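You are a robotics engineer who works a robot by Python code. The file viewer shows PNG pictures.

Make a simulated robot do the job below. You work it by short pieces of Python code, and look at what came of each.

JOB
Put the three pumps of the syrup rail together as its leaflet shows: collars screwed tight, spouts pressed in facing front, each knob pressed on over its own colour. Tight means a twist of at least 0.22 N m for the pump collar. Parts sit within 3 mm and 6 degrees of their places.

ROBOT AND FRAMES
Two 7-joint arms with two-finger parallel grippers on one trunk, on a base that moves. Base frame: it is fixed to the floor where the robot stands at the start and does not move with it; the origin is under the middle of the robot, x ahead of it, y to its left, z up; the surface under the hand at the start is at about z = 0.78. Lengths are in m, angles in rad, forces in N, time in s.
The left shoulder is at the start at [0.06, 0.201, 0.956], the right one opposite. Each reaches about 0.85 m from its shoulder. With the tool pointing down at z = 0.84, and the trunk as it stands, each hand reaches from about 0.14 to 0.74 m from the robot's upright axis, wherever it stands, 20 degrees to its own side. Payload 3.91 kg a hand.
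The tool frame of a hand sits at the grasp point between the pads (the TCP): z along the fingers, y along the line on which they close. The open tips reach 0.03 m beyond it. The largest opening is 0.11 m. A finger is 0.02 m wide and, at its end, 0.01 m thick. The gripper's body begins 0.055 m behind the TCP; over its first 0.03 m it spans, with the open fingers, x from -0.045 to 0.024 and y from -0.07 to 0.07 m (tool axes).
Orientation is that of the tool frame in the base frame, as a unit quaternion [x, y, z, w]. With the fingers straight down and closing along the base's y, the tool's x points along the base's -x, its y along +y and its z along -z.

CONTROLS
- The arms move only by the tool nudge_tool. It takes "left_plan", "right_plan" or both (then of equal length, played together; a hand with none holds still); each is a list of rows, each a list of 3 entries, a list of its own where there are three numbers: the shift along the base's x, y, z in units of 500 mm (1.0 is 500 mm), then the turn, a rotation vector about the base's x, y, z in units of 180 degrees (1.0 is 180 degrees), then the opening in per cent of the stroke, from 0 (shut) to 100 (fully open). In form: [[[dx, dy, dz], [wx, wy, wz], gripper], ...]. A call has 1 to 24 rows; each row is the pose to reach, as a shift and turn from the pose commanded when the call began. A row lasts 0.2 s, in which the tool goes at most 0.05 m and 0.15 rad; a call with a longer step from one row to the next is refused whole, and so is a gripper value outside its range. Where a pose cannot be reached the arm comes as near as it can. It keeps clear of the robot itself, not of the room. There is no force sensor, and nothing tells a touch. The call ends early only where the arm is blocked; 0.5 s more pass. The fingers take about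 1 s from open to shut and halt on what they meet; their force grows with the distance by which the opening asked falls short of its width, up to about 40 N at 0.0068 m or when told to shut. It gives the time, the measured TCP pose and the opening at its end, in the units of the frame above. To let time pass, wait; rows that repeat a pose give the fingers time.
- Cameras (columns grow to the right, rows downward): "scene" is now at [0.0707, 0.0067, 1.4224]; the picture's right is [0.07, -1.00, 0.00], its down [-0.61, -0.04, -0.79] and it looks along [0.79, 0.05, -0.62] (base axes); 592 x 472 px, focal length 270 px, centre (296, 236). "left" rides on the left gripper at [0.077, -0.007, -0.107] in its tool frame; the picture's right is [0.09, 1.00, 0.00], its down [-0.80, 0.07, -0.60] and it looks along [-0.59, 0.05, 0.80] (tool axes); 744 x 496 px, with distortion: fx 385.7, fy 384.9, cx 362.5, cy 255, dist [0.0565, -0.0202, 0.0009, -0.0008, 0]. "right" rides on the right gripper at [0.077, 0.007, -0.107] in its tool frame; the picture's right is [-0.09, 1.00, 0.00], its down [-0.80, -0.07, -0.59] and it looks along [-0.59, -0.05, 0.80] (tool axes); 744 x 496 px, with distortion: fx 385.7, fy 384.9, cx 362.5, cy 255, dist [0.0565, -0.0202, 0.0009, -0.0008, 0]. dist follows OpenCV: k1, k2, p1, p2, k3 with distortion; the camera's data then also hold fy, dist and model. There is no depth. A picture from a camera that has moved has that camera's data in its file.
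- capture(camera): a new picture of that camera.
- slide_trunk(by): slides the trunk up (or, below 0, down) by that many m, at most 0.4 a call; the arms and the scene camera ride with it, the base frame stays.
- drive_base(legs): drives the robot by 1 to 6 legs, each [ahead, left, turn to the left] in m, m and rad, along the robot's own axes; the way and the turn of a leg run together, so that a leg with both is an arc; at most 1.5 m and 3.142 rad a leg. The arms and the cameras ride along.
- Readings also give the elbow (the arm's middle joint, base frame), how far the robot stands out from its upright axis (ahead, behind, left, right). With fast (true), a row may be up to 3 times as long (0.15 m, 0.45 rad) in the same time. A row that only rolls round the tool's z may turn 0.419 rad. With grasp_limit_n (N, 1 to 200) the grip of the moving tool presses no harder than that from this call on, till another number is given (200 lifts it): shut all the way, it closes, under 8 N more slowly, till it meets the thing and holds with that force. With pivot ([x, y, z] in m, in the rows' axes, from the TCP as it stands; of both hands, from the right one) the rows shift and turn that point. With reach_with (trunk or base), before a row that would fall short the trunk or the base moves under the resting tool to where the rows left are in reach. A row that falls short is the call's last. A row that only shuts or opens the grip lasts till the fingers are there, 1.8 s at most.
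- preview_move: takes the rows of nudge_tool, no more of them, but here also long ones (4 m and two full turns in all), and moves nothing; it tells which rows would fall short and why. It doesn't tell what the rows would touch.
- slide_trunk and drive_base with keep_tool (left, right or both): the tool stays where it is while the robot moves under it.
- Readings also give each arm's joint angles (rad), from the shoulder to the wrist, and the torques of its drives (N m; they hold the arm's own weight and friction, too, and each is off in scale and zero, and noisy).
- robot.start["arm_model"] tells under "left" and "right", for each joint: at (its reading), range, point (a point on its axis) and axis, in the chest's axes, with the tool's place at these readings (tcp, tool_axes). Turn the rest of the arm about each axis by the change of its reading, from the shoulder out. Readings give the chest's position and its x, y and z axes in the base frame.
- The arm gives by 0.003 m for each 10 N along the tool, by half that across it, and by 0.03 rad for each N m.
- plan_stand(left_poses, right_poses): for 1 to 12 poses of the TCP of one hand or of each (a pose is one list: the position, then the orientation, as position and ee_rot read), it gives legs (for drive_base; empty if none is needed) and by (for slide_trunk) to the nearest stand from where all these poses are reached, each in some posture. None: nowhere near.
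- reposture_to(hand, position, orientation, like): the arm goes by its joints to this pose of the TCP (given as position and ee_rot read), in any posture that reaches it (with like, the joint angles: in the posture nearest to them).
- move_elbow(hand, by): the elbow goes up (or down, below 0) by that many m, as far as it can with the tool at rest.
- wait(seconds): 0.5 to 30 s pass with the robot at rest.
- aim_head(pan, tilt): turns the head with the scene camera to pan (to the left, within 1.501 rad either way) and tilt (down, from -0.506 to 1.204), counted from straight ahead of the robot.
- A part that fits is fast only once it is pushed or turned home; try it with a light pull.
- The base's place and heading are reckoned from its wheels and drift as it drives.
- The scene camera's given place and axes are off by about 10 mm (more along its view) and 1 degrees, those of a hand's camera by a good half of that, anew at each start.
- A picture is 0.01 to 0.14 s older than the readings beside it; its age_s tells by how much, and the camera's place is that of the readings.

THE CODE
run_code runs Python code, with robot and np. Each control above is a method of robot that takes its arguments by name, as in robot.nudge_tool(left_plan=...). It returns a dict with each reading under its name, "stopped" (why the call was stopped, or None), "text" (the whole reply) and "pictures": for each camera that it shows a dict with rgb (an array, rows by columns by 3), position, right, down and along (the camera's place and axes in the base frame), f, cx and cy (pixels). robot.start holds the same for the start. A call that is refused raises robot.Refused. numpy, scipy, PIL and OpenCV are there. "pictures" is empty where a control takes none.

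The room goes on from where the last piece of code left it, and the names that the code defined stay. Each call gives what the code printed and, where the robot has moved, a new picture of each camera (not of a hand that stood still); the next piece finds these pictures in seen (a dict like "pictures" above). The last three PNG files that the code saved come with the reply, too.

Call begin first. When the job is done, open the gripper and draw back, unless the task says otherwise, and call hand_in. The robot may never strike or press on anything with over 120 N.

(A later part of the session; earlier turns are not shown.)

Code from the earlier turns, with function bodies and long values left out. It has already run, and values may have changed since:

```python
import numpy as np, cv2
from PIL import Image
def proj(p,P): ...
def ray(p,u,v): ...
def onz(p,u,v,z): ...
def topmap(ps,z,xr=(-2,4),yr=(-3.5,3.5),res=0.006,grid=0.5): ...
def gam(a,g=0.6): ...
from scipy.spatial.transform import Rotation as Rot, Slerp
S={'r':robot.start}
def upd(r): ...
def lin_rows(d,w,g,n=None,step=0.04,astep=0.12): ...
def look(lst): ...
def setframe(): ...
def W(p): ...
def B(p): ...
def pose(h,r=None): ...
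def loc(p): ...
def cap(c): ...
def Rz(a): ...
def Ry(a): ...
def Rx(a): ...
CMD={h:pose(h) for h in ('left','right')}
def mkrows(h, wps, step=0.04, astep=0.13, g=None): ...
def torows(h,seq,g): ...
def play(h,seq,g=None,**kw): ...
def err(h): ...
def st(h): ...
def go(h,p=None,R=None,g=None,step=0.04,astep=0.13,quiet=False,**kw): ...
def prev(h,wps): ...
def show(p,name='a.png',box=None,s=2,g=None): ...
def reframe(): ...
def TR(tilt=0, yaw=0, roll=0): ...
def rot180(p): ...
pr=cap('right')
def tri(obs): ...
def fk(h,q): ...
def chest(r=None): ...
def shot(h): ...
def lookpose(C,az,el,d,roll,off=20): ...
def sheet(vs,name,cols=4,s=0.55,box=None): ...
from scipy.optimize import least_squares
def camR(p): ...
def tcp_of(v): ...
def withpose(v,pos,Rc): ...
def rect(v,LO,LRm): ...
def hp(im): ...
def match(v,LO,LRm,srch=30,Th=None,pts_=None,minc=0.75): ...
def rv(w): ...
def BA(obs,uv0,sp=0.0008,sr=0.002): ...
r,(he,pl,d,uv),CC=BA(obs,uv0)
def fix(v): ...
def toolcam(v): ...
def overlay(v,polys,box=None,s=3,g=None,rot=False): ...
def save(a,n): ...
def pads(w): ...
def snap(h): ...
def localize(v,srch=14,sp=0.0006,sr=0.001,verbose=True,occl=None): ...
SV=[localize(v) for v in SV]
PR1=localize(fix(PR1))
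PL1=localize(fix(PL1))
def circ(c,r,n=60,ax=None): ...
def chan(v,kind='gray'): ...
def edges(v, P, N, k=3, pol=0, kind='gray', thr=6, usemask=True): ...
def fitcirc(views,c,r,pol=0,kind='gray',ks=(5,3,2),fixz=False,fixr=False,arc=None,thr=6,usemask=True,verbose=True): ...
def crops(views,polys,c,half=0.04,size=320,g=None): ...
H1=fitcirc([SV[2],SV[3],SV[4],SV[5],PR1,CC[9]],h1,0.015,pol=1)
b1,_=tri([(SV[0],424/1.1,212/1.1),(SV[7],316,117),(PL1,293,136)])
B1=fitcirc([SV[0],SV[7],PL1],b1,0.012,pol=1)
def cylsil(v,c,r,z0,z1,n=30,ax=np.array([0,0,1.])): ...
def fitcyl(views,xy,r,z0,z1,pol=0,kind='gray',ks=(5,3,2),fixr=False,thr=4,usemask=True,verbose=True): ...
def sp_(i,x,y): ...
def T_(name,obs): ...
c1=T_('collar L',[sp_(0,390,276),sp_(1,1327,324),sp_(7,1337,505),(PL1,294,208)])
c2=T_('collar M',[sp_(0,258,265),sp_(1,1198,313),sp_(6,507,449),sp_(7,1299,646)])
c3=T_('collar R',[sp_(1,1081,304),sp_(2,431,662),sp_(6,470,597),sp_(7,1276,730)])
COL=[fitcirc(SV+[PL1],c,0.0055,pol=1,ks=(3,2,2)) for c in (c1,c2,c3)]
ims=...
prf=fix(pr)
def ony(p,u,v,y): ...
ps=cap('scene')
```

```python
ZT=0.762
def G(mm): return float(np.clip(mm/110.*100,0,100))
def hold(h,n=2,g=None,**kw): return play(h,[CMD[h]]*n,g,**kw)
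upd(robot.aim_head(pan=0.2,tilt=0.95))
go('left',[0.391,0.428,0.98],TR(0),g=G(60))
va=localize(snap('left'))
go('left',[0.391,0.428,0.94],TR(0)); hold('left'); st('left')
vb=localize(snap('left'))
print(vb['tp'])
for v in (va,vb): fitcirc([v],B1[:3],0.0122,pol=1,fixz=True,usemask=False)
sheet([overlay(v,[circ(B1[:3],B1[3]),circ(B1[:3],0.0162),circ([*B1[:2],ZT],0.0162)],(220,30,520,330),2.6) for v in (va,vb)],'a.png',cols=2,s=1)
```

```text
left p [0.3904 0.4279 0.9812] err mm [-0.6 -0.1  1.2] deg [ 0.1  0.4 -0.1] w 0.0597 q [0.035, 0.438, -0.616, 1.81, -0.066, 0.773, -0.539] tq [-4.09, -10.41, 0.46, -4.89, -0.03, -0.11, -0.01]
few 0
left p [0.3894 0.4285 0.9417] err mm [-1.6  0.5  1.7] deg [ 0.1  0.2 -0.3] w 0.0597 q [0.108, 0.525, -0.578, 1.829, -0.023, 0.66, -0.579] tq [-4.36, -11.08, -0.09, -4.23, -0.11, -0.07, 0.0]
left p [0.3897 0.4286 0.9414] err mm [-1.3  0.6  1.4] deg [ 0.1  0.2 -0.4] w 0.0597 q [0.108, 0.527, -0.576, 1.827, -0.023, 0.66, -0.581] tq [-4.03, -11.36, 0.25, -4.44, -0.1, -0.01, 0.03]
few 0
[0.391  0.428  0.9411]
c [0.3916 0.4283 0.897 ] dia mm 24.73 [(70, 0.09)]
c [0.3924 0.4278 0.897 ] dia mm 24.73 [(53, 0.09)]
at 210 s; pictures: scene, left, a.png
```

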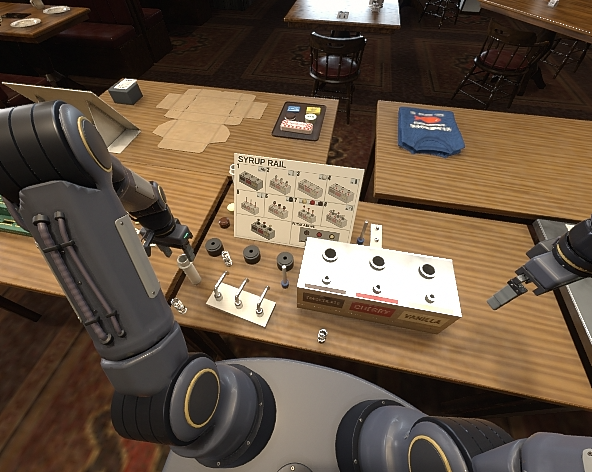

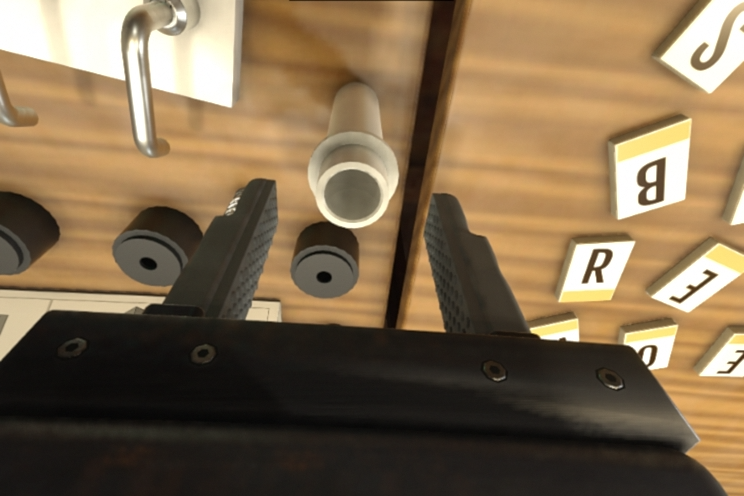

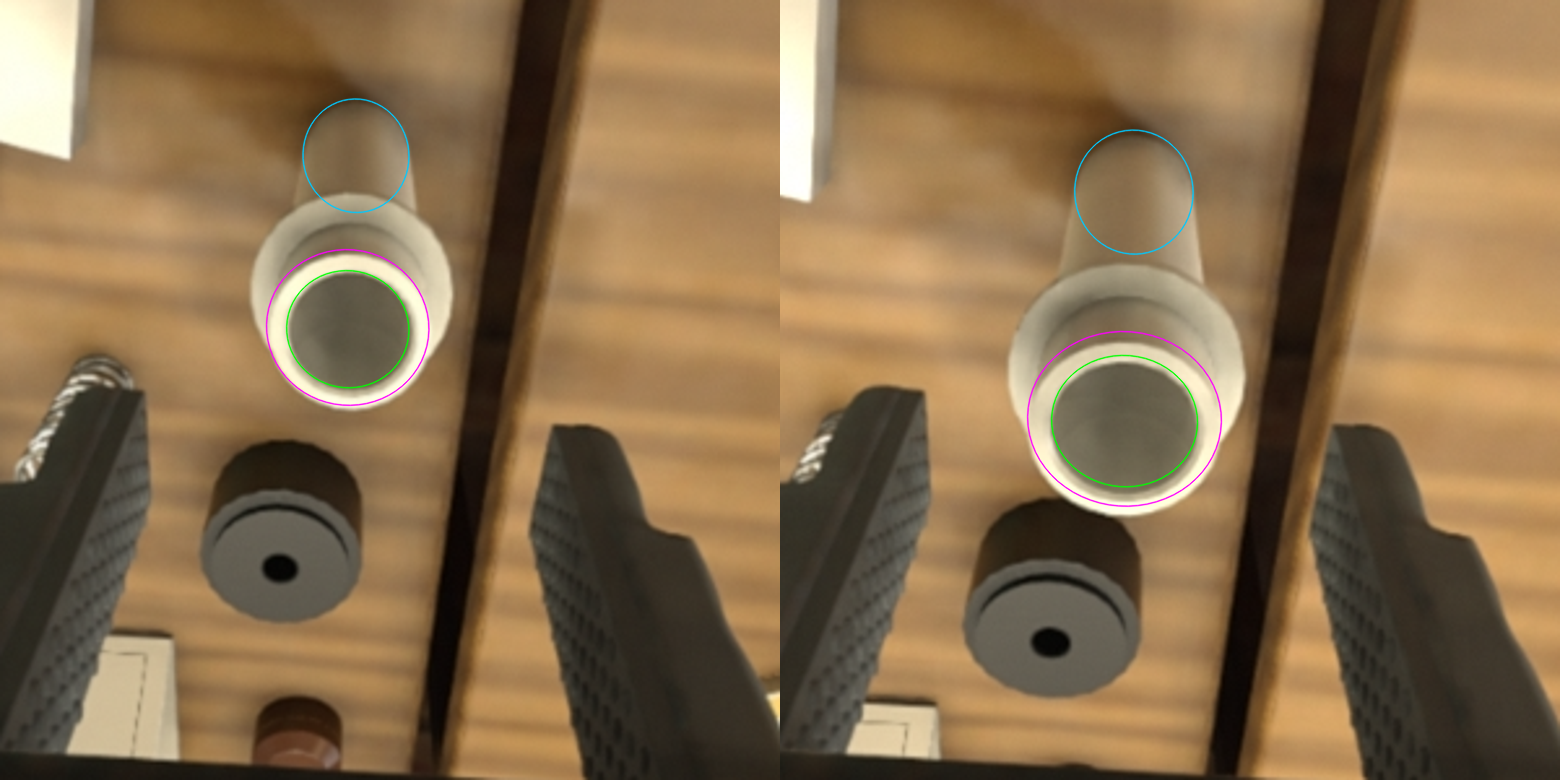

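```python
def rebias(h,dp,dw_deg=(0,0,0)):
    CMD[h]=(CMD[h][0]+np.asarray(dp),rv(np.radians(dw_deg))@CMD[h][1])
rebias('left',[-0.0008,-0.0001,0.0013],[0.08,0.15,-0.3]); rebias('right',[-0.0014,0.0003,0.0019],[0,0.25,0.1])
go('left',[0.3913,0.4279,0.9125],TR(0),step=0.015); hold('left'); st('left')
v=snap('left'); print(v['tp'])
x=fitcirc([v],B1[:3],0.0122,pol=1,fixz=True,usemask=False); print('in tool',v['tR'].T@(x[:3]-v['tp']))
show(v,'a.png',box=(200,60,520,340),s=3)
```

```text
left p [0.3891 0.4274 0.9107] err mm [-2.2 -0.5 -1.8] deg [ 0.3 -0.2  0.2] w 0.0597 q [0.162, 0.593, -0.543, 1.838, 0.01, 0.572, -0.6] tq [-4.34, -12.1, 0.32, -3.71, -0.02, -0.15, -0.04]
left p [0.3892 0.4273 0.9112] err mm [-2.1 -0.6 -1.3] deg [ 0.3 -0.2  0.2] w 0.0597 q [0.162, 0.592, -0.543, 1.838, 0.009, 0.572, -0.6] tq [-4.45, -11.82, 0.18, -4.24, -0.02, -0.02, 0.01]
[0.3911 0.4291 0.9116]
c [0.3933 0.4291 0.897 ] dia mm 24.78 [(64, 0.1)]
in tool [-0.0021 -0.0001  0.0146]
at 211 s; pictures: scene, left, a.png
```

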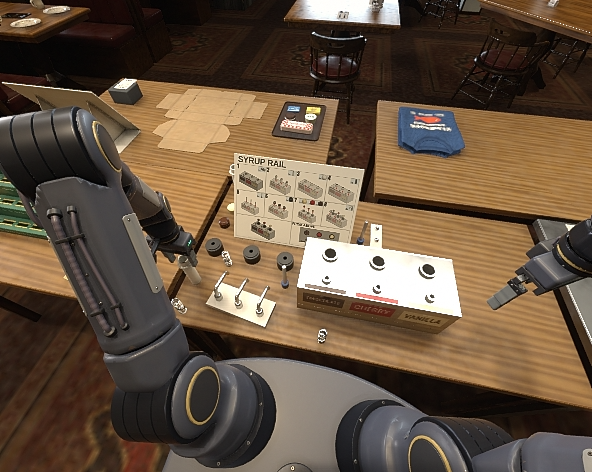

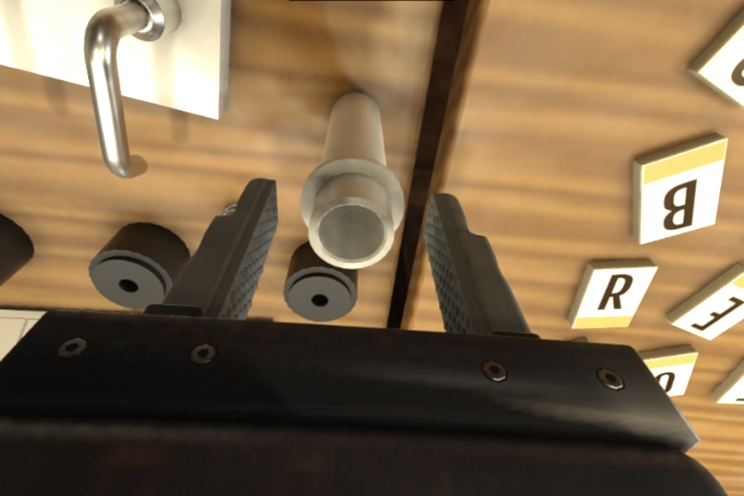

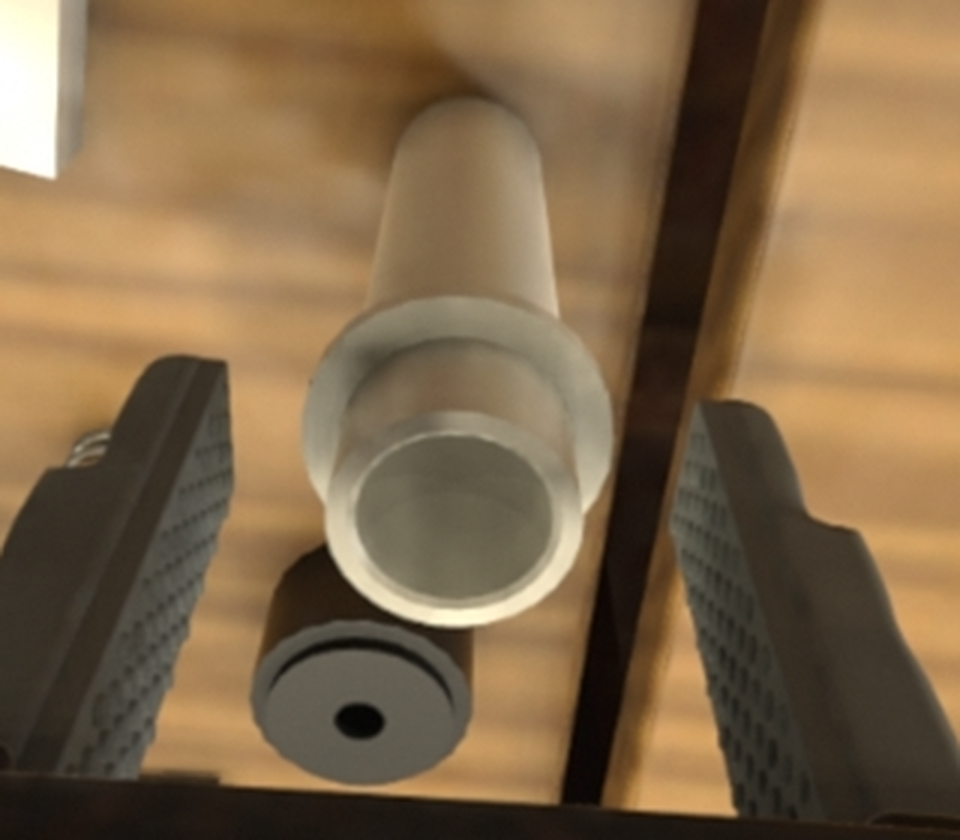

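```python
def meas(h,loc_=False):
    v=snap(h)
    if loc_:
        v2=localize(v,verbose=False)
        if v2.get('n',0)>=15: return v2['tp'],v2['tR'],v2
    p,R=pose(h)
    return (p+v['tp'])/2, Rot.from_matrix([R,v['tR']]).mean().as_matrix(), v
def nud(h,d=(0,0,0),w=(0,0,0),n=1,step=0.01,**kw):
    seq=mkrows(h,[(CMD[h][0]+np.asarray(d),rv(np.radians(w))@CMD[h][1])],step=step); seq+= [seq[-1]]*n
    return play(h,seq,**kw)
def fine(h,p,R,it=3,tol=0.0008,atol=0.25,loc_=True,verbose=True):
    p=np.asarray(p,float)
    for i in range(it+1):
        pm,Rm,v=meas(h,loc_); e=p-pm; w=np.degrees(Rot.from_matrix(R@Rm.T).as_rotvec())
        if verbose: print(' fine',h,'e mm',(e*1000).round(2),'deg',w.round(2),'n',v.get('n',0))
        if (np.abs(e).max()<tol and np.abs(w).max()<atol) or i==it: break
        assert np.abs(e).max()<0.008
        nud(h,e*0.9,w*0.9)
    return v
v=fine('left',[0.3912,0.4278,0.9122],TR(0),loc_=False)
x=fitcirc([v],B1[:3],0.0122,pol=1,fixz=True,usemask=False); print('in tool',v['tR'].T@(x[:3]-v['tp']))
hold('left',1,g=G(38))
hold('left',3,g=0,grasp_limit_n=30); st('left')
v0=snap('left')
nud('left',[0,0,0.03]); st('left')
v1=snap('left')
sheet([v0,v1],'a.png',cols=2,s=2.6,box=(200,60,520,340))
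```

```text
fine left e mm [ 1.07 -0.39  0.78] deg [-0.19  0.24 -0.17] n 0
 fine left e mm [0.24 0.42 0.34] deg [ 0.27  0.3  -0.14] n 0
 fine left e mm [-0.89 -0.7  -0.04] deg [-0.08 -0.44  0.39] n 0
 fine left e mm [-0.41  0.16 -1.1 ] deg [-0.14  0.11 -0.23] n 0
c [0.3919 0.4287 0.897 ] dia mm 24.88 [(70, 0.08)]
in tool [-0.0003  0.0006  0.0172]
left p [0.3913 0.4273 0.9125] err mm [-0.4  0.  -1. ] deg [-0.2 -0.1  0. ] w 0.0311 q [0.161, 0.592, -0.541, 1.827, 0.009, 0.592, -0.597] tq [-4.26, -11.79, 0.25, -4.04, 0.0, -0.07, 0.0]
left p [0.3913 0.4283 0.9449] err mm [-0.3  1.   1.4] deg [-0.2 -0.1  0. ] w 0.0311 q [0.112, 0.52, -0.571, 1.826, -0.024, 0.668, -0.571] tq [-3.86, -11.36, 0.11, -5.08, -0.08, 0.07, -0.01]
at 216 s; pictures: scene, left, a.png
```

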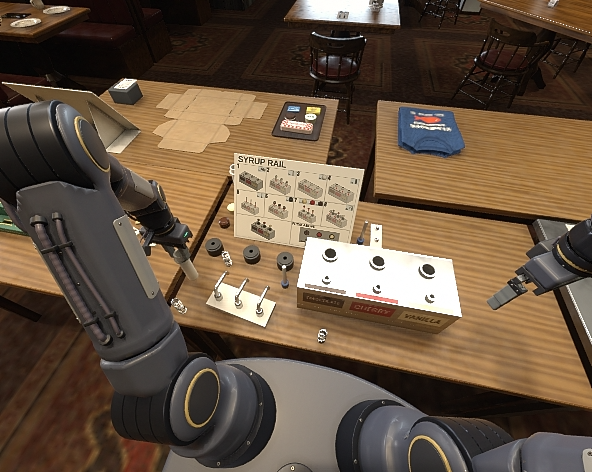

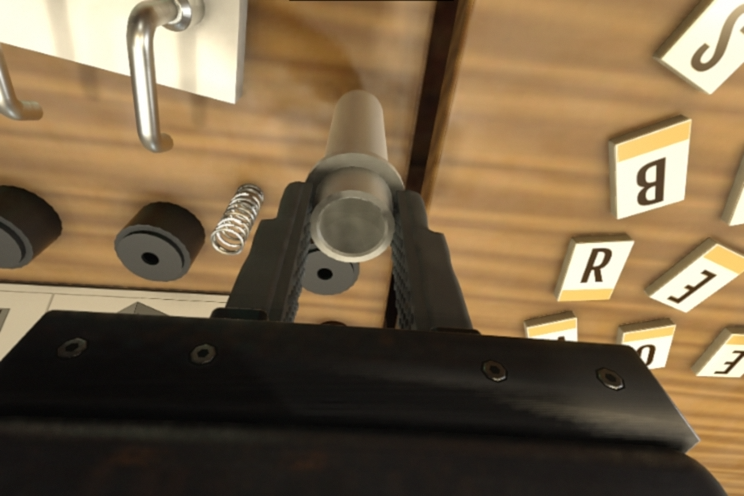

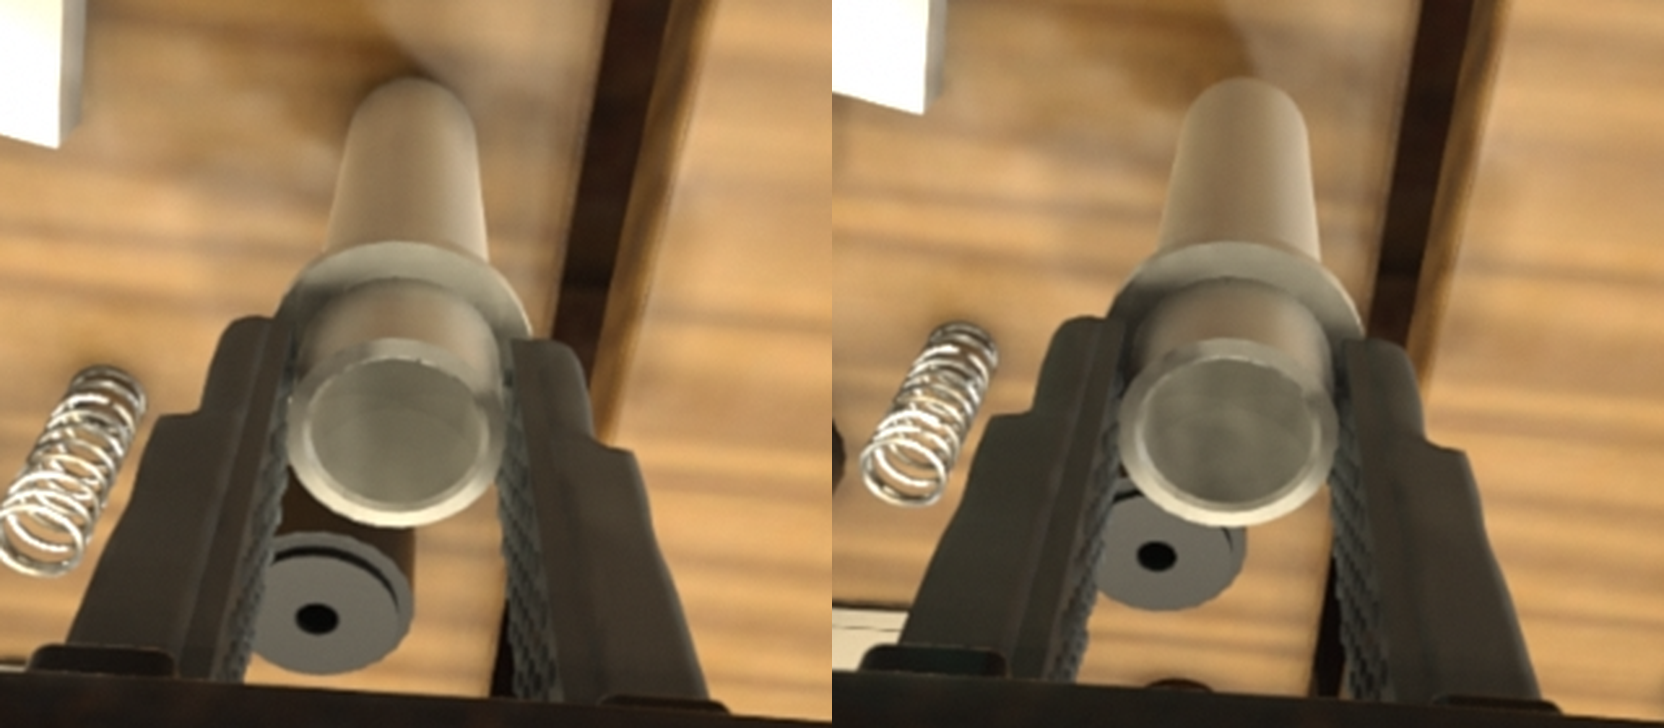

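```python
go('left',[0.3913,0.4278,1.11],TR(0),step=0.03)
go('left',[H1[0],H1[1],1.10],TR(0),step=0.03)
prev('right',[([0.42,-0.25,1.08],TR(25,60)),([0.45,-0.16,1.03],TR(45,72))])
go('right',[0.42,-0.25,1.08],TR(25,60)); go('right',[0.45,-0.16,1.03],TR(45,72))
go('left',[H1[0],H1[1],1.085],TR(0),step=0.015); hold('left')
vl=localize(snap('left')); vr=localize(snap('right'))
print(vl['tp'])
sheet(crops([vl,vr],[circ(H1[:3],H1[3])],H1[:3]+[0,0,0.02],0.05,700),'a.png',cols=2,s=1)
```

```text
left p [0.3913 0.4274 1.1102] err mm [-0.  -0.4  0.2] deg [-0.2 -0.   0.1] w 0.0311 q [-0.117, 0.201, -0.62, 1.651, -0.208, 1.171, -0.414] tq [-2.82, -6.81, 1.82, -6.9, 0.06, 0.0, -0.05]
left p [0.4851 0.0073 1.1011] err mm [ 2.5 -1.3  1.1] deg [-0.1 -0.2  0.1] w 0.0311 q [-0.752, 0.728, -0.358, 1.395, -0.084, 1.206, 0.501] tq [-4.46, -12.46, 0.83, -7.41, -0.03, 0.03, -0.04]
every row is in reach
right p [ 0.4191 -0.2523  1.0788] err mm [-0.9 -2.3 -1.2] deg [ 0.4  0.  -0.1] w 0.1099 q [-0.082, 0.168, -0.351, 1.941, 0.197, 0.853, -1.459] tq [-3.91, -6.46, 1.71, -4.08, 0.25, -0.16, 0.06]
right p [ 0.449  -0.1615  1.031 ] err mm [-1.  -1.5  1. ] deg [-0.   0.2  0. ] w 0.1099 q [0.091, 0.424, -0.159, 1.965, 0.764, 0.778, -2.094] tq [-4.68, -9.62, 2.05, -2.93, 0.35, 0.58, -0.04]
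left p [0.4829 0.0066 1.0855] err mm [ 0.3 -2.   0.5] deg [-0.2 -0.3  0.2] w 0.0311 q [-0.747, 0.74, -0.356, 1.426, -0.084, 1.161, 0.503] tq [-4.62, -11.97, 0.73, -6.9, 0.02, 0.02, 0.07]
loc n 41 d mm [1.21 0.52 0.31] deg [-0.03 -0.03  0.04] res 0.08
loc n 102 d mm [ 0.05 -0.38 -0.15] deg [-0.05  0.03  0.04] res 0.09
[0.4836 0.008  1.0849]
at 226 s; pictures: scene, right, left, a.png
```

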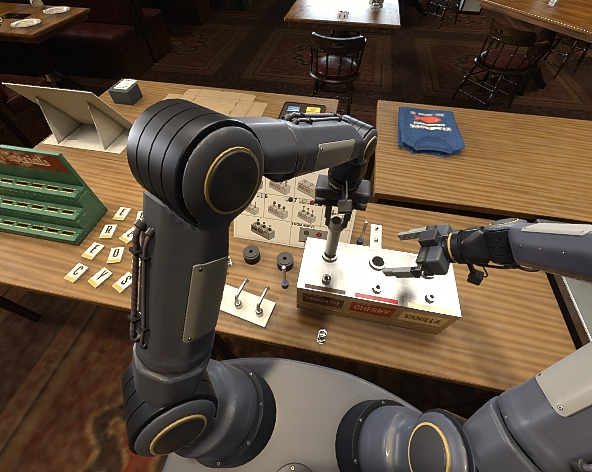

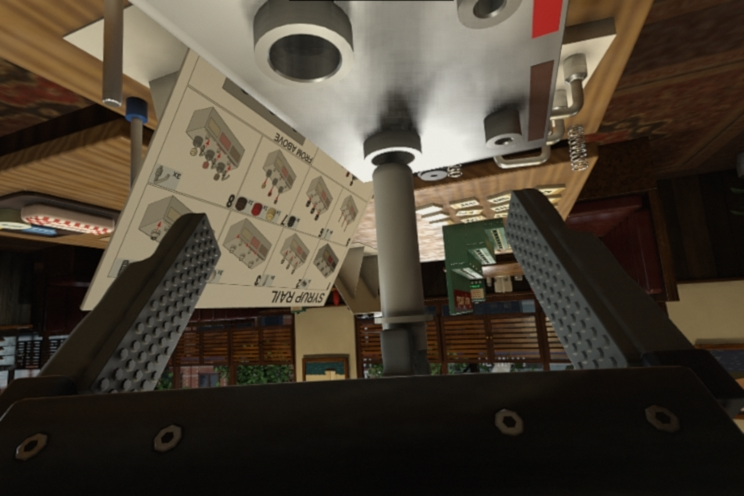

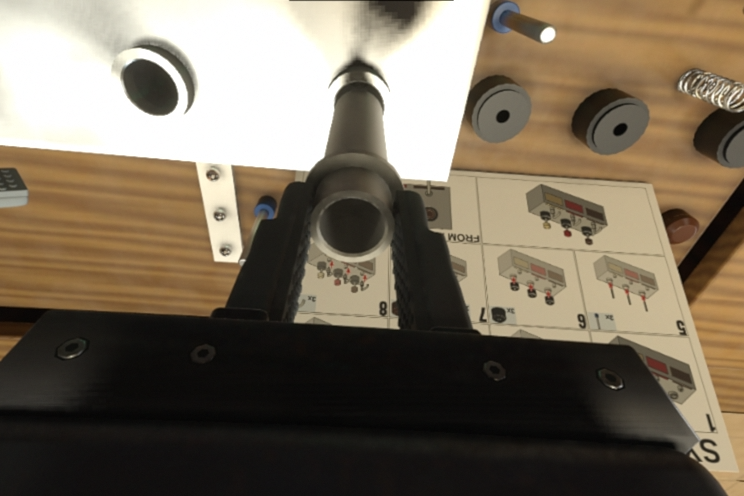

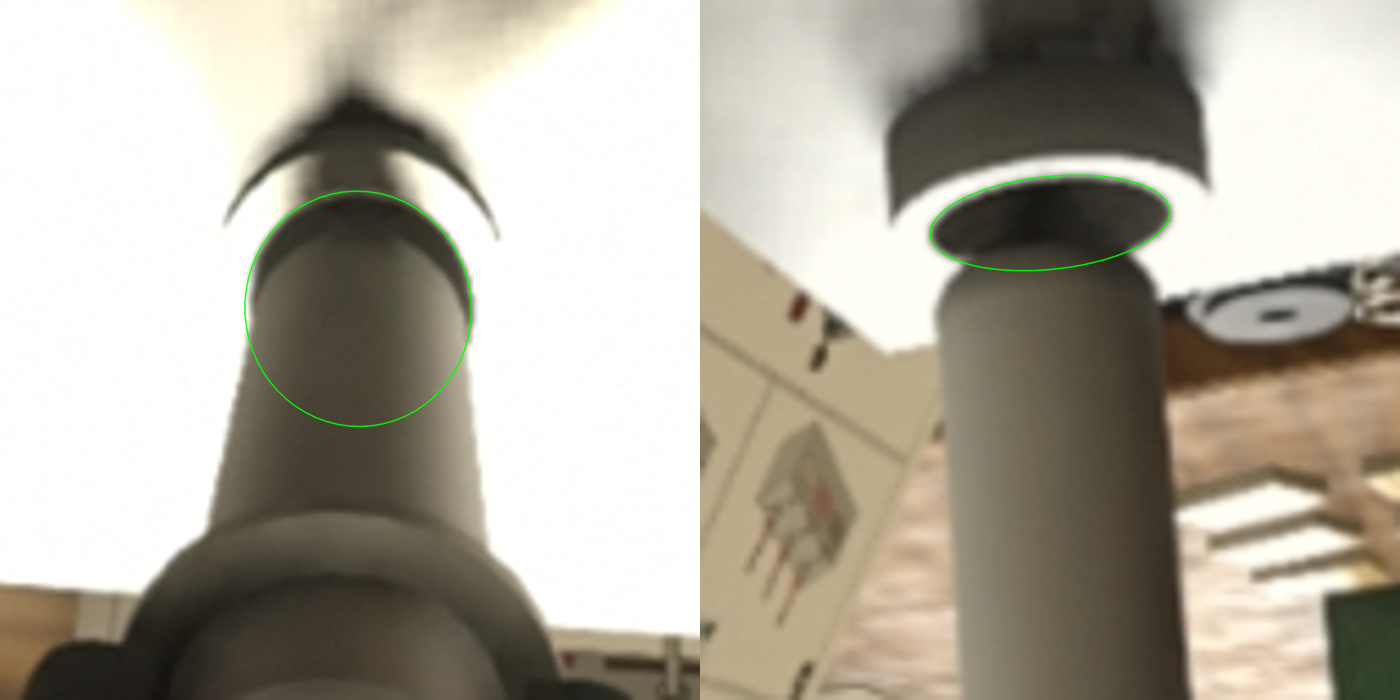

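```python
def fitaxis(views,xy,r,z0,z1,pol=0,kind='gray',ks=(5,3,2),thr=4,usemask=True,verbose=True,prior=0.02):
    # straight cylinder with tilt; returns xy at z0, slope, r
    x=np.array([xy[0],xy[1],0,0,r],float)
    def sil(v,x):
        ax=np.array([x[2],x[3],1]); ax/=np.linalg.norm(ax)
        return cylsil(v,[x[0],x[1],z0],x[4],0,z1-z0,40,ax)
    for k in ks:
        E=[]
        for v in views:
            for s,(P,N) in enumerate(sil(v,x)):
                i,px,n=edges(v,P,N,k,pol,kind,thr,usemask)
                if len(i)>4: E.append((v,s,i,px,n))
        def f(z,sep=False):
            o=[((proj(v,sil(v,z)[s][0][i])[0]-px)*n).sum(1) for v,s,i,px,n in E]
            return o if sep else np.concatenate(o+[z[2:4]/prior*0.3])
        x=least_squares(f,x,loss='cauchy',f_scale=0.4,x_scale=[0.001,0.001,0.01,0.01,0.001]).x
    if verbose: print('axis xy',x[:2].round(4),'tilt deg',np.degrees(x[2:4]).round(2),'dia',round(x[4]*2000,2),[(len(e),round(float(np.median(abs(e))),2)) for e in f(x,True)])
    return x
H1b=fitcirc([vr,SV[5],PR1,CC[9]],H1[:3],H1[3],pol=1)
ax=fitaxis([vl,vr],H1[:2],0.0162,0.94,1.0)
print((ax[:2]-H1b[:2])*1000)
```

```text
c [0.4825 0.0086 0.9235] dia mm 34.11 [(56, 0.15), (72, 0.11), (72, 0.1), (66, 0.31)]
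axis xy [0.4838 0.0087] tilt deg [-0.17 -0.33] dia 31.35 [(40, 0.15), (40, 0.09), (37, 0.12), (39, 0.17)]
[1.2826 0.0819]
at 226 s; pictures: none, as the robot has not moved
```

```python
nud('left',[-0.0012,0,0])
nud('left',[0,0,-0.025],step=0.006); st('left')
vl=localize(snap('left')); vr=localize(snap('right')); print(vl['tp'])
ax=fitaxis([vl,vr],H1[:2],0.016,0.935,1.0); print((ax[:2]-H1b[:2])*1000)
zt=vl['tp'][2]
save(overlay(vr,[circ(H1[:3],H1[3]),circ([*H1[:2],zt-0.038],0.0215),circ([*H1[:2],zt-0.034],0.0215)],(320,110,470,380),4,0.7,rot=True),'a.png')
```

```text
left p [0.482  0.008  1.0599] err mm [ 0.6 -0.5 -0.1] deg [ 0.1 -0.3  0.2] w 0.0311 q [-0.733, 0.764, -0.353, 1.47, -0.084, 1.091, 0.501] tq [-5.03, -12.41, 0.58, -6.7, -0.07, 0.0, 0.04]
loc n 31 d mm [ 0.52 -0.82  0.42] deg [-0.13 -0.01  0.07] res 0.08
loc n 101 d mm [ 0.04 -0.4  -0.18] deg [-0.05  0.03  0.03] res 0.08
[0.4825 0.0087 1.0594]
axis xy [0.4824 0.0092] tilt deg [-0.39 -0.17] dia 31.22 [(35, 0.15), (30, 0.16), (33, 0.12), (39, 0.14)]
[-0.1542  0.6102]
at 228 s; pictures: scene, left, a.png
```

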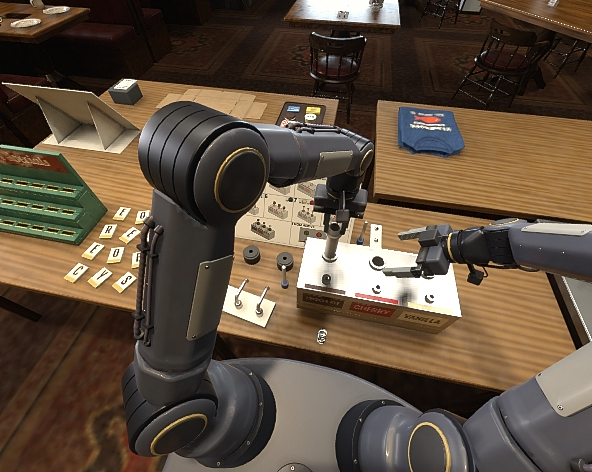

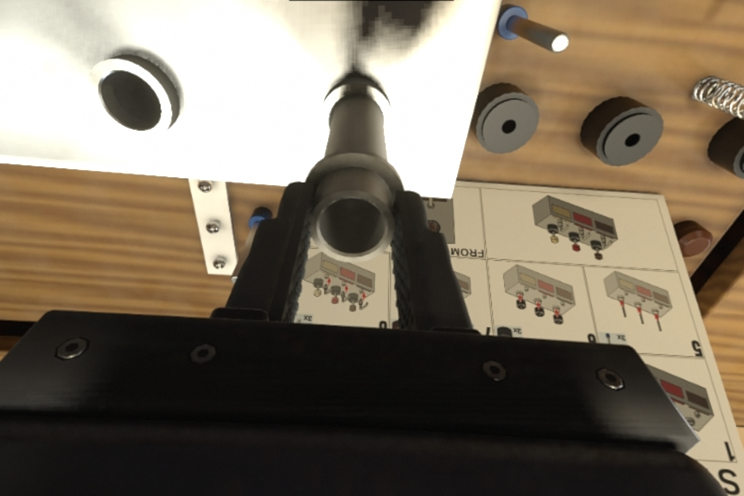

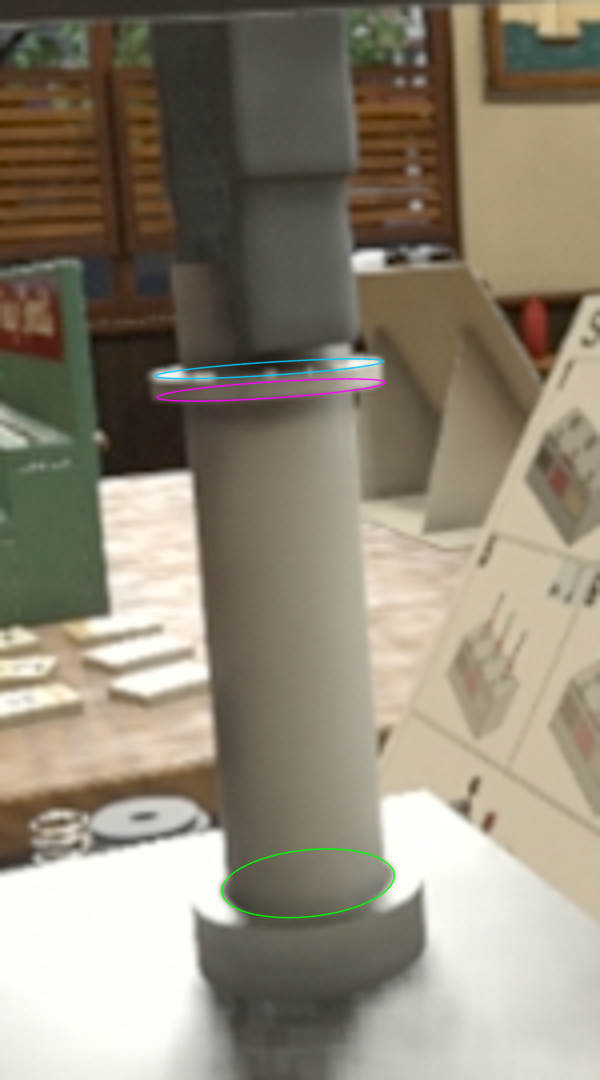

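```python
def zsteps(h,zs,step=0.008,n=1,locz=True,**kw):
    for z in zs:
        nud(h,[0,0,z-CMD[h][0][2]],step=step,n=n,**kw)
        pm,Rm,v=meas(h,locz); tq=S['r'][h+'_joint torques']
        print('cmd z %.4f'%z,'meas',pm.round(4),'lag mm %.1f'%((pm[2]-z)*1000),'n',v.get('n',0),'tq',tq,'w',S['r'][h+'_grip_width'])
    return v
nud('left',[0.0003,0,0])
v=zsteps('left',[1.03,1.0,0.98,0.968,0.963])
vr=localize(snap('right'))
save(overlay(vr,[circ(H1[:3],0.0215)],(320,110,470,280),6,0.7,rot=True),'a.png')
```

```text
cmd z 1.0300 meas [0.483  0.0089 1.0295] lag mm -0.5 n 19 tq [-4.82, -13.69, 0.29, -6.29, -0.07, -0.1, -0.02] w 0.0311
cmd z 1.0000 meas [0.4835 0.009  0.9998] lag mm -0.2 n 15 tq [-5.16, -13.99, 0.78, -6.01, -0.04, 0.01, -0.01] w 0.0311
cmd z 0.9800 meas [0.4833 0.0082 0.9801] lag mm 0.1 n 15 tq [-5.37, -13.81, 0.75, -5.98, -0.04, -0.1, 0.05] w 0.0311
cmd z 0.9680 meas [0.4832 0.0092 0.9682] lag mm 0.2 n 15 tq [-5.05, -13.92, 0.59, -5.21, -0.02, -0.1, 0.0] w 0.0311
cmd z 0.9630 meas [0.483  0.0095 0.9634] lag mm 0.4 n 0 tq [-5.18, -13.89, 0.77, -5.18, 0.0, -0.1, -0.01] w 0.0311
loc n 100 d mm [ 0.06 -0.38 -0.11] deg [-0.05  0.03  0.04] res 0.08
at 233 s; pictures: scene, left, a.png
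```

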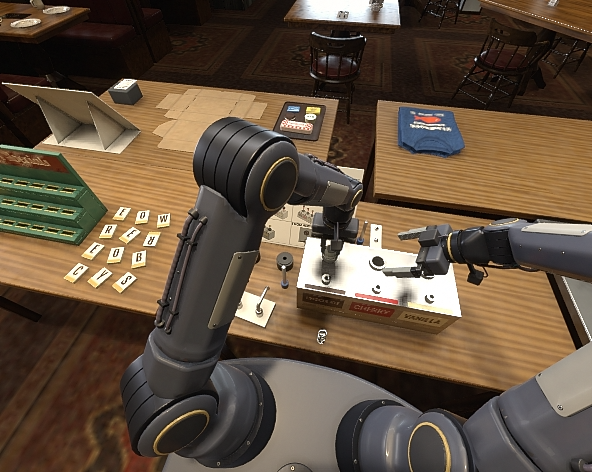

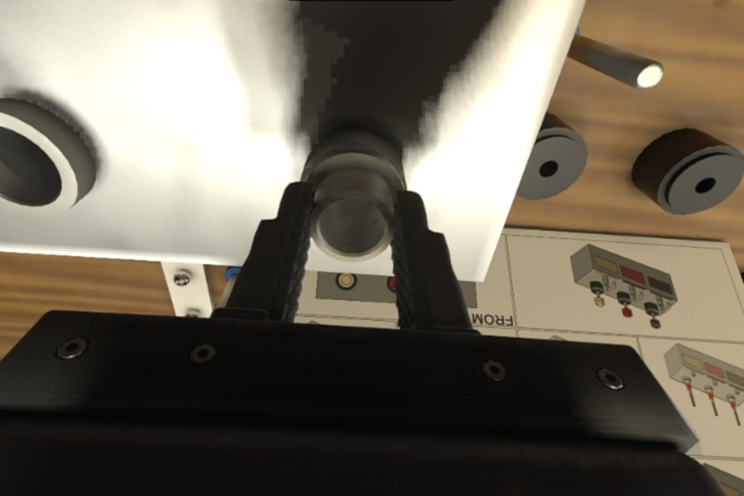

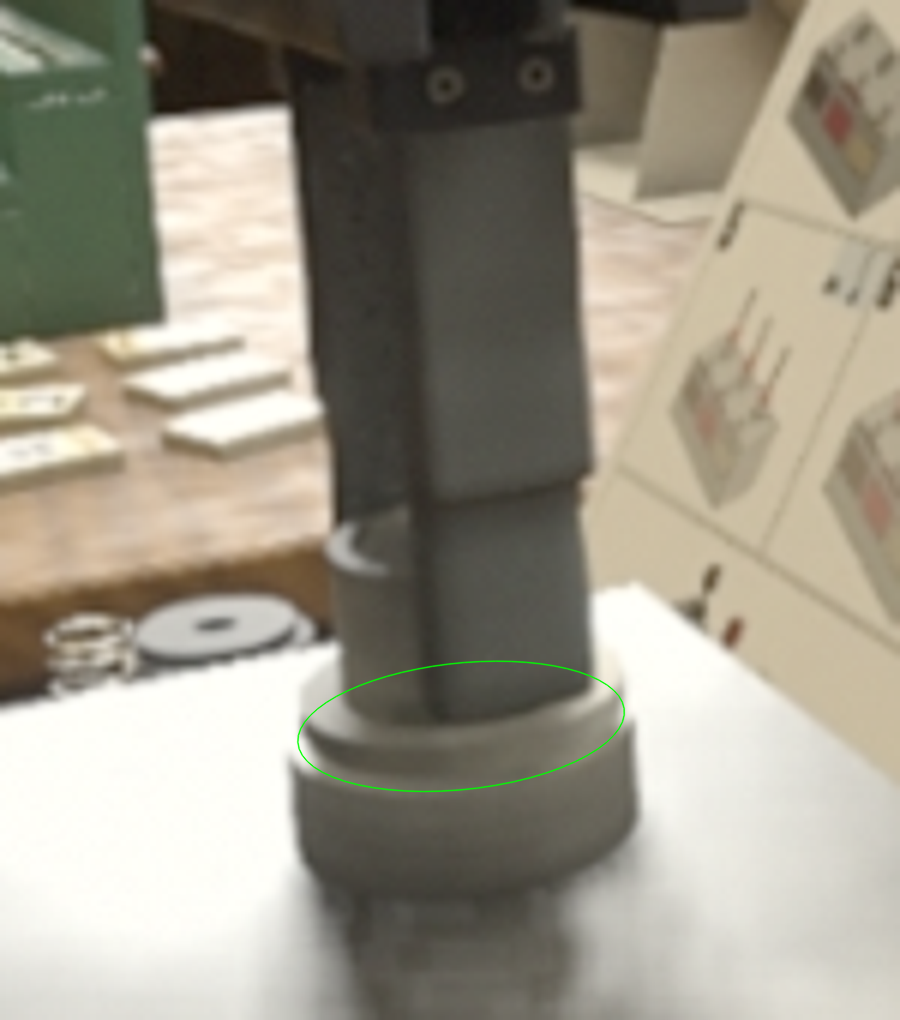

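```python
ims=[]
for z in [0.961,0.959,0.957,0.955]:
    zsteps('left',[z],step=0.002); vr=snap('right')
    ims.append(overlay(vr,[],(350,110,440,220),4.4,0.7,rot=True))
sheet(ims,'a.png',cols=4,s=1)
```

```text
cmd z 0.9610 meas [0.4825 0.0078 0.9611] lag mm 0.1 n 0 tq [-4.87, -13.33, 0.76, -4.69, 0.07, -0.2, -0.07] w 0.0311
cmd z 0.9590 meas [0.4825 0.0079 0.961 ] lag mm 2.0 n 0 tq [-4.15, -11.02, 0.75, -4.45, 0.08, -0.06, -0.04] w 0.0311
cmd z 0.9570 meas [0.4829 0.0081 0.9617] lag mm 4.7 n 0 tq [-3.63, -9.42, 0.31, -2.79, -0.19, -0.12, -0.01] w 0.0311
cmd z 0.9550 meas [0.4829 0.0081 0.9617] lag mm 6.7 n 0 tq [-2.84, -7.62, 0.06, -2.35, -0.19, -0.3, -0.03] w 0.0311
at 235 s; pictures: scene, a.png
```

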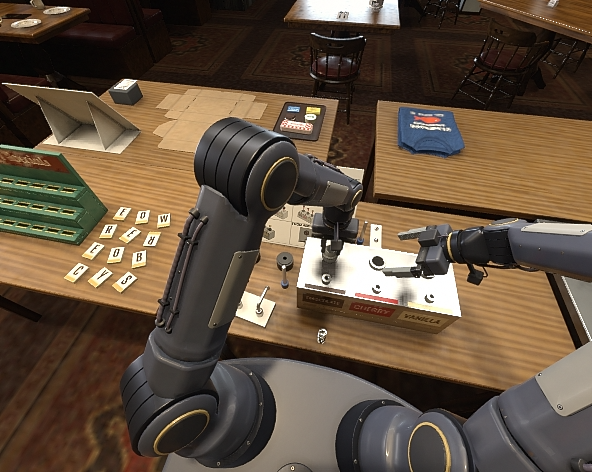

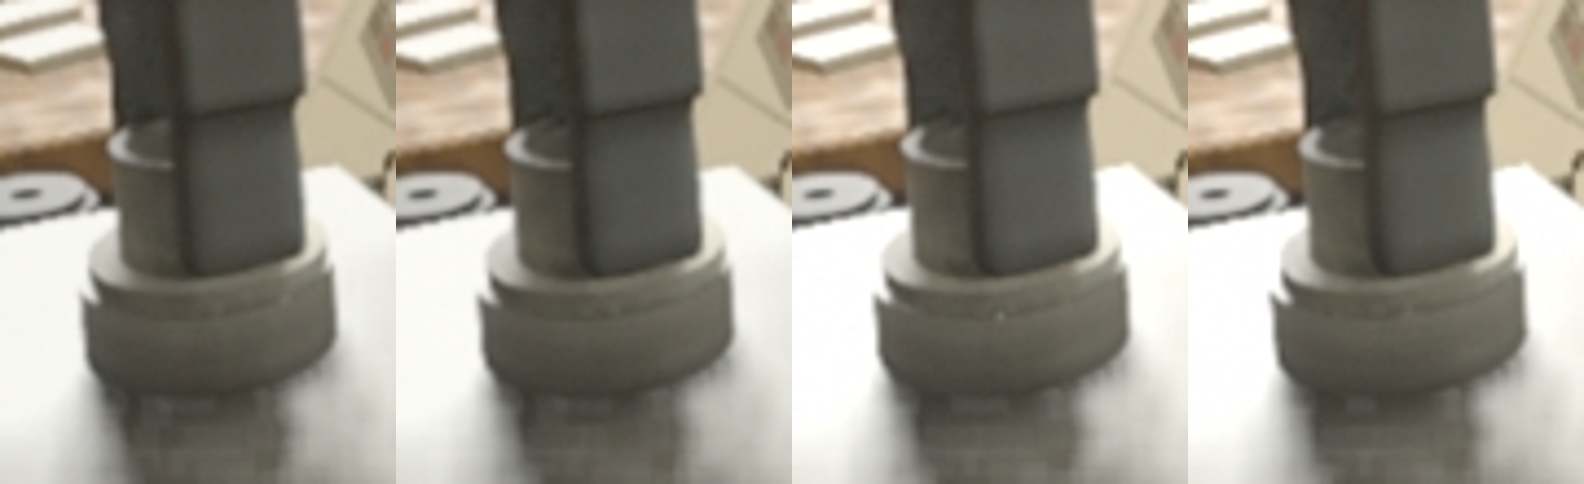

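```python
ims=[]
for z in [0.961,0.9635,0.965,0.9605]:
    zsteps('left',[z],step=0.003); vr=snap('right')
    ims.append(overlay(vr,[],(350,110,440,220),4.4,0.7,rot=True))
sheet(ims,'a.png',cols=4,s=1)
```

```text
cmd z 0.9610 meas [0.4829 0.008  0.9617] lag mm 0.7 n 0 tq [-4.48, -11.88, 0.04, -4.01, -0.26, 0.06, 0.0] w 0.0311
cmd z 0.9635 meas [0.4822 0.0094 0.9633] lag mm -0.2 n 0 tq [-5.54, -14.21, 0.41, -5.54, -0.08, 0.03, 0.02] w 0.0311
cmd z 0.9650 meas [0.482  0.0079 0.964 ] lag mm -1.0 n 0 tq [-5.29, -14.14, 0.53, -5.76, -0.02, 0.09, 0.04] w 0.0311
cmd z 0.9605 meas [0.4829 0.0085 0.9613] lag mm 0.8 n 0 tq [-4.11, -12.69, 0.65, -5.52, -0.1, -0.24, 0.0] w 0.0311
at 238 s; pictures: scene, a.png
```

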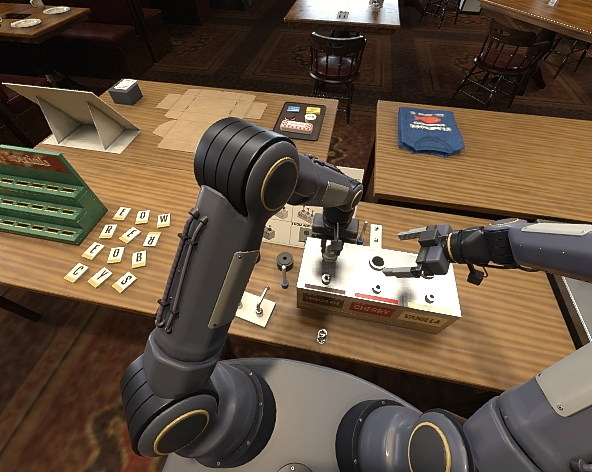

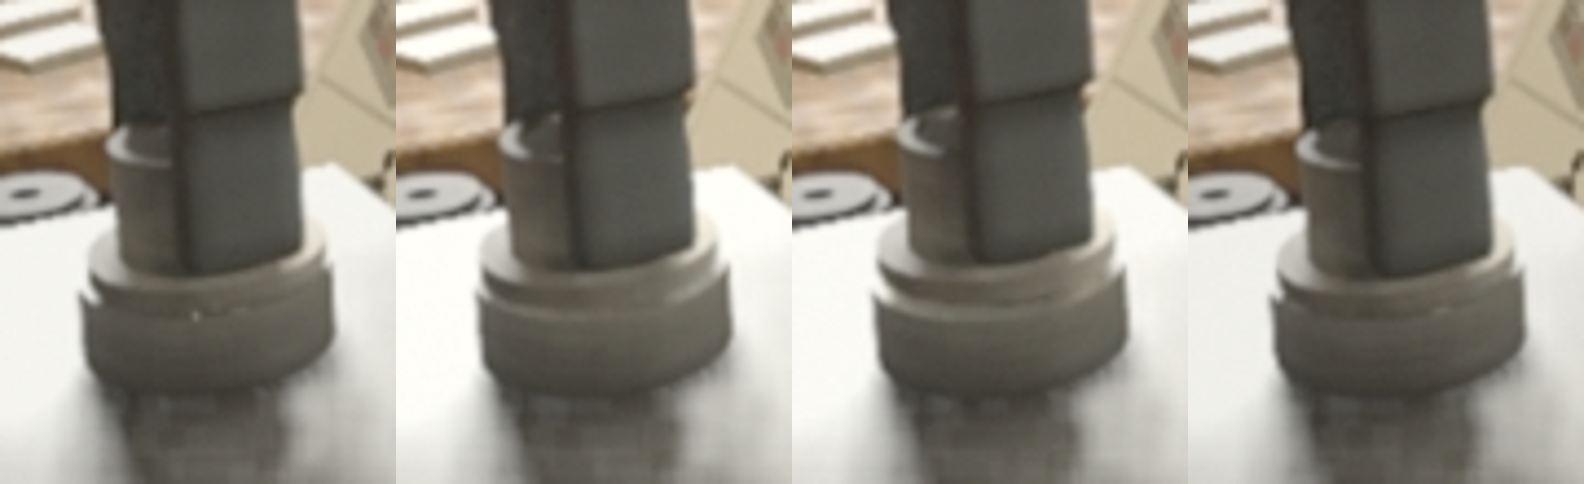

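```python
hold('left',2,g=G(55)); nud('left',[0,0,0.07],step=0.025)
vl=localize(snap('left')); vr=localize(snap('right'))
BT1=fitcirc([vl,vr],[*H1[:2],0.946],0.0122,pol=1)
sheet(crops([vl,vr],[circ(BT1[:3],BT1[3])],BT1[:3],0.04,600),'a.png',cols=2,s=1)
go('right',[0.42,-0.25,1.08],TR(25,60)); go('right',[0.35,-0.38,1.12],TR(0,0,30))
go('left',[0.45,0.2,1.14],TR(0))
r=upd(robot.slide_trunk(by=0.02)); print(r['text'])
for h in ('left','right'): rebias(h,[0,0,0.02]); st(h)
```

```text
loc n 21 d mm [ 0.1 -0.7  1. ] deg [-0.03 -0.02  0.04] res 0.05
loc n 98 d mm [ 0.05 -0.41 -0.11] deg [-0.04  0.03  0.04] res 0.1
c [0.4826 0.0082 0.9472] dia mm 24.4 [(65, 0.08), (72, 0.37)]
right p [ 0.4174 -0.2512  1.0805] err mm [-2.6 -1.2  0.5] deg [ 0.1 -0.2  0.1] w 0.1099 q [-0.122, 0.159, -0.384, 1.955, 0.197, 0.845, -1.457] tq [-4.37, -6.11, 1.87, -4.26, 0.19, 0.06, 0.03]
right p [ 0.3513 -0.3798  1.1197] err mm [ 1.3  0.2 -0.3] deg [ 0.  -0.1  0. ] w 0.1099 q [-0.15, 0.019, -0.497, 1.838, -0.346, 1.182, -0.756] tq [-3.43, -4.13, 1.98, -4.31, -0.06, -0.05, -0.01]
left p [0.4489 0.1989 1.1412] err mm [-1.1 -1.1  1.2] deg [-0.2 -0.3  0.1] w 0.0547 q [-0.548, 0.339, -0.44, 1.635, -0.213, 1.244, 0.204] tq [-4.31, -7.04, 1.24, -6.72, -0.12, 0.1, 0.04]
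t: 246.1
left_position: [1.2969, -0.0414, 1.161]
left_ee_rot: [0.984, -0.181, -0.001, -0.002]
left_grip_width: 0.0547
left_joint angles: [-0.578, 0.344, -0.476, 1.635, -0.201, 1.244, 0.192]
left_joint torques: [-4.13, -7.88, 1.39, -6.98, -0.06, 0.07, 0.03]
left_elbow: [1.5494, -0.199, 1.4655]
right_position: [1.5959, 0.4631, 1.1396]
right_ee_rot: [0.997, 0.08, -0.001, -0.001]
right_grip_width: 0.1099
right_joint angles: [-0.183, 0.021, -0.531, 1.836, -0.344, 1.182, -0.759]
right_joint torques: [-3.7, -4.14, 2.3, -4.67, -0.09, 0.14, 0.03]
right_elbow: [1.8354, 0.2977, 1.461]
trunk travel left (down, up): [-0.59, 0.0]
robot x, y, heading: [1.7876, -0.0157, 2.776]
stands out: [0.493, 0.287, 0.311, 0.45]
chest position: [1.7848, -0.0185, 1.1446]
chest axes: [[-0.9336, 0.3584, -0.0014], [-0.3584, -0.9336, 0.0004], [-0.0012, 0.0009, 1.0]]
head pan, tilt: [0.201, 0.949]
left p [0.449  0.1994 1.161 ] err mm [-1.  -0.6  1. ] deg [-0.2 -0.2  0.1] w 0.0547 q [-0.578, 0.344, -0.476, 1.635, -0.201, 1.244, 0.192] tq [-4.13, -7.88, 1.39, -6.98, -0.06, 0.07, 0.03]
right p [ 0.3501 -0.3787  1.1396] err mm [ 0.1  1.3 -0.4] deg [-0.1 -0.2  0.1] w 0.1099 q [-0.183, 0.021, -0.531, 1.836, -0.344, 1.182, -0.759] tq [-3.7, -4.14, 2.3, -4.67, -0.09, 0.14, 0.03]
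at 246 s; pictures: scene, right, left, a.png
```

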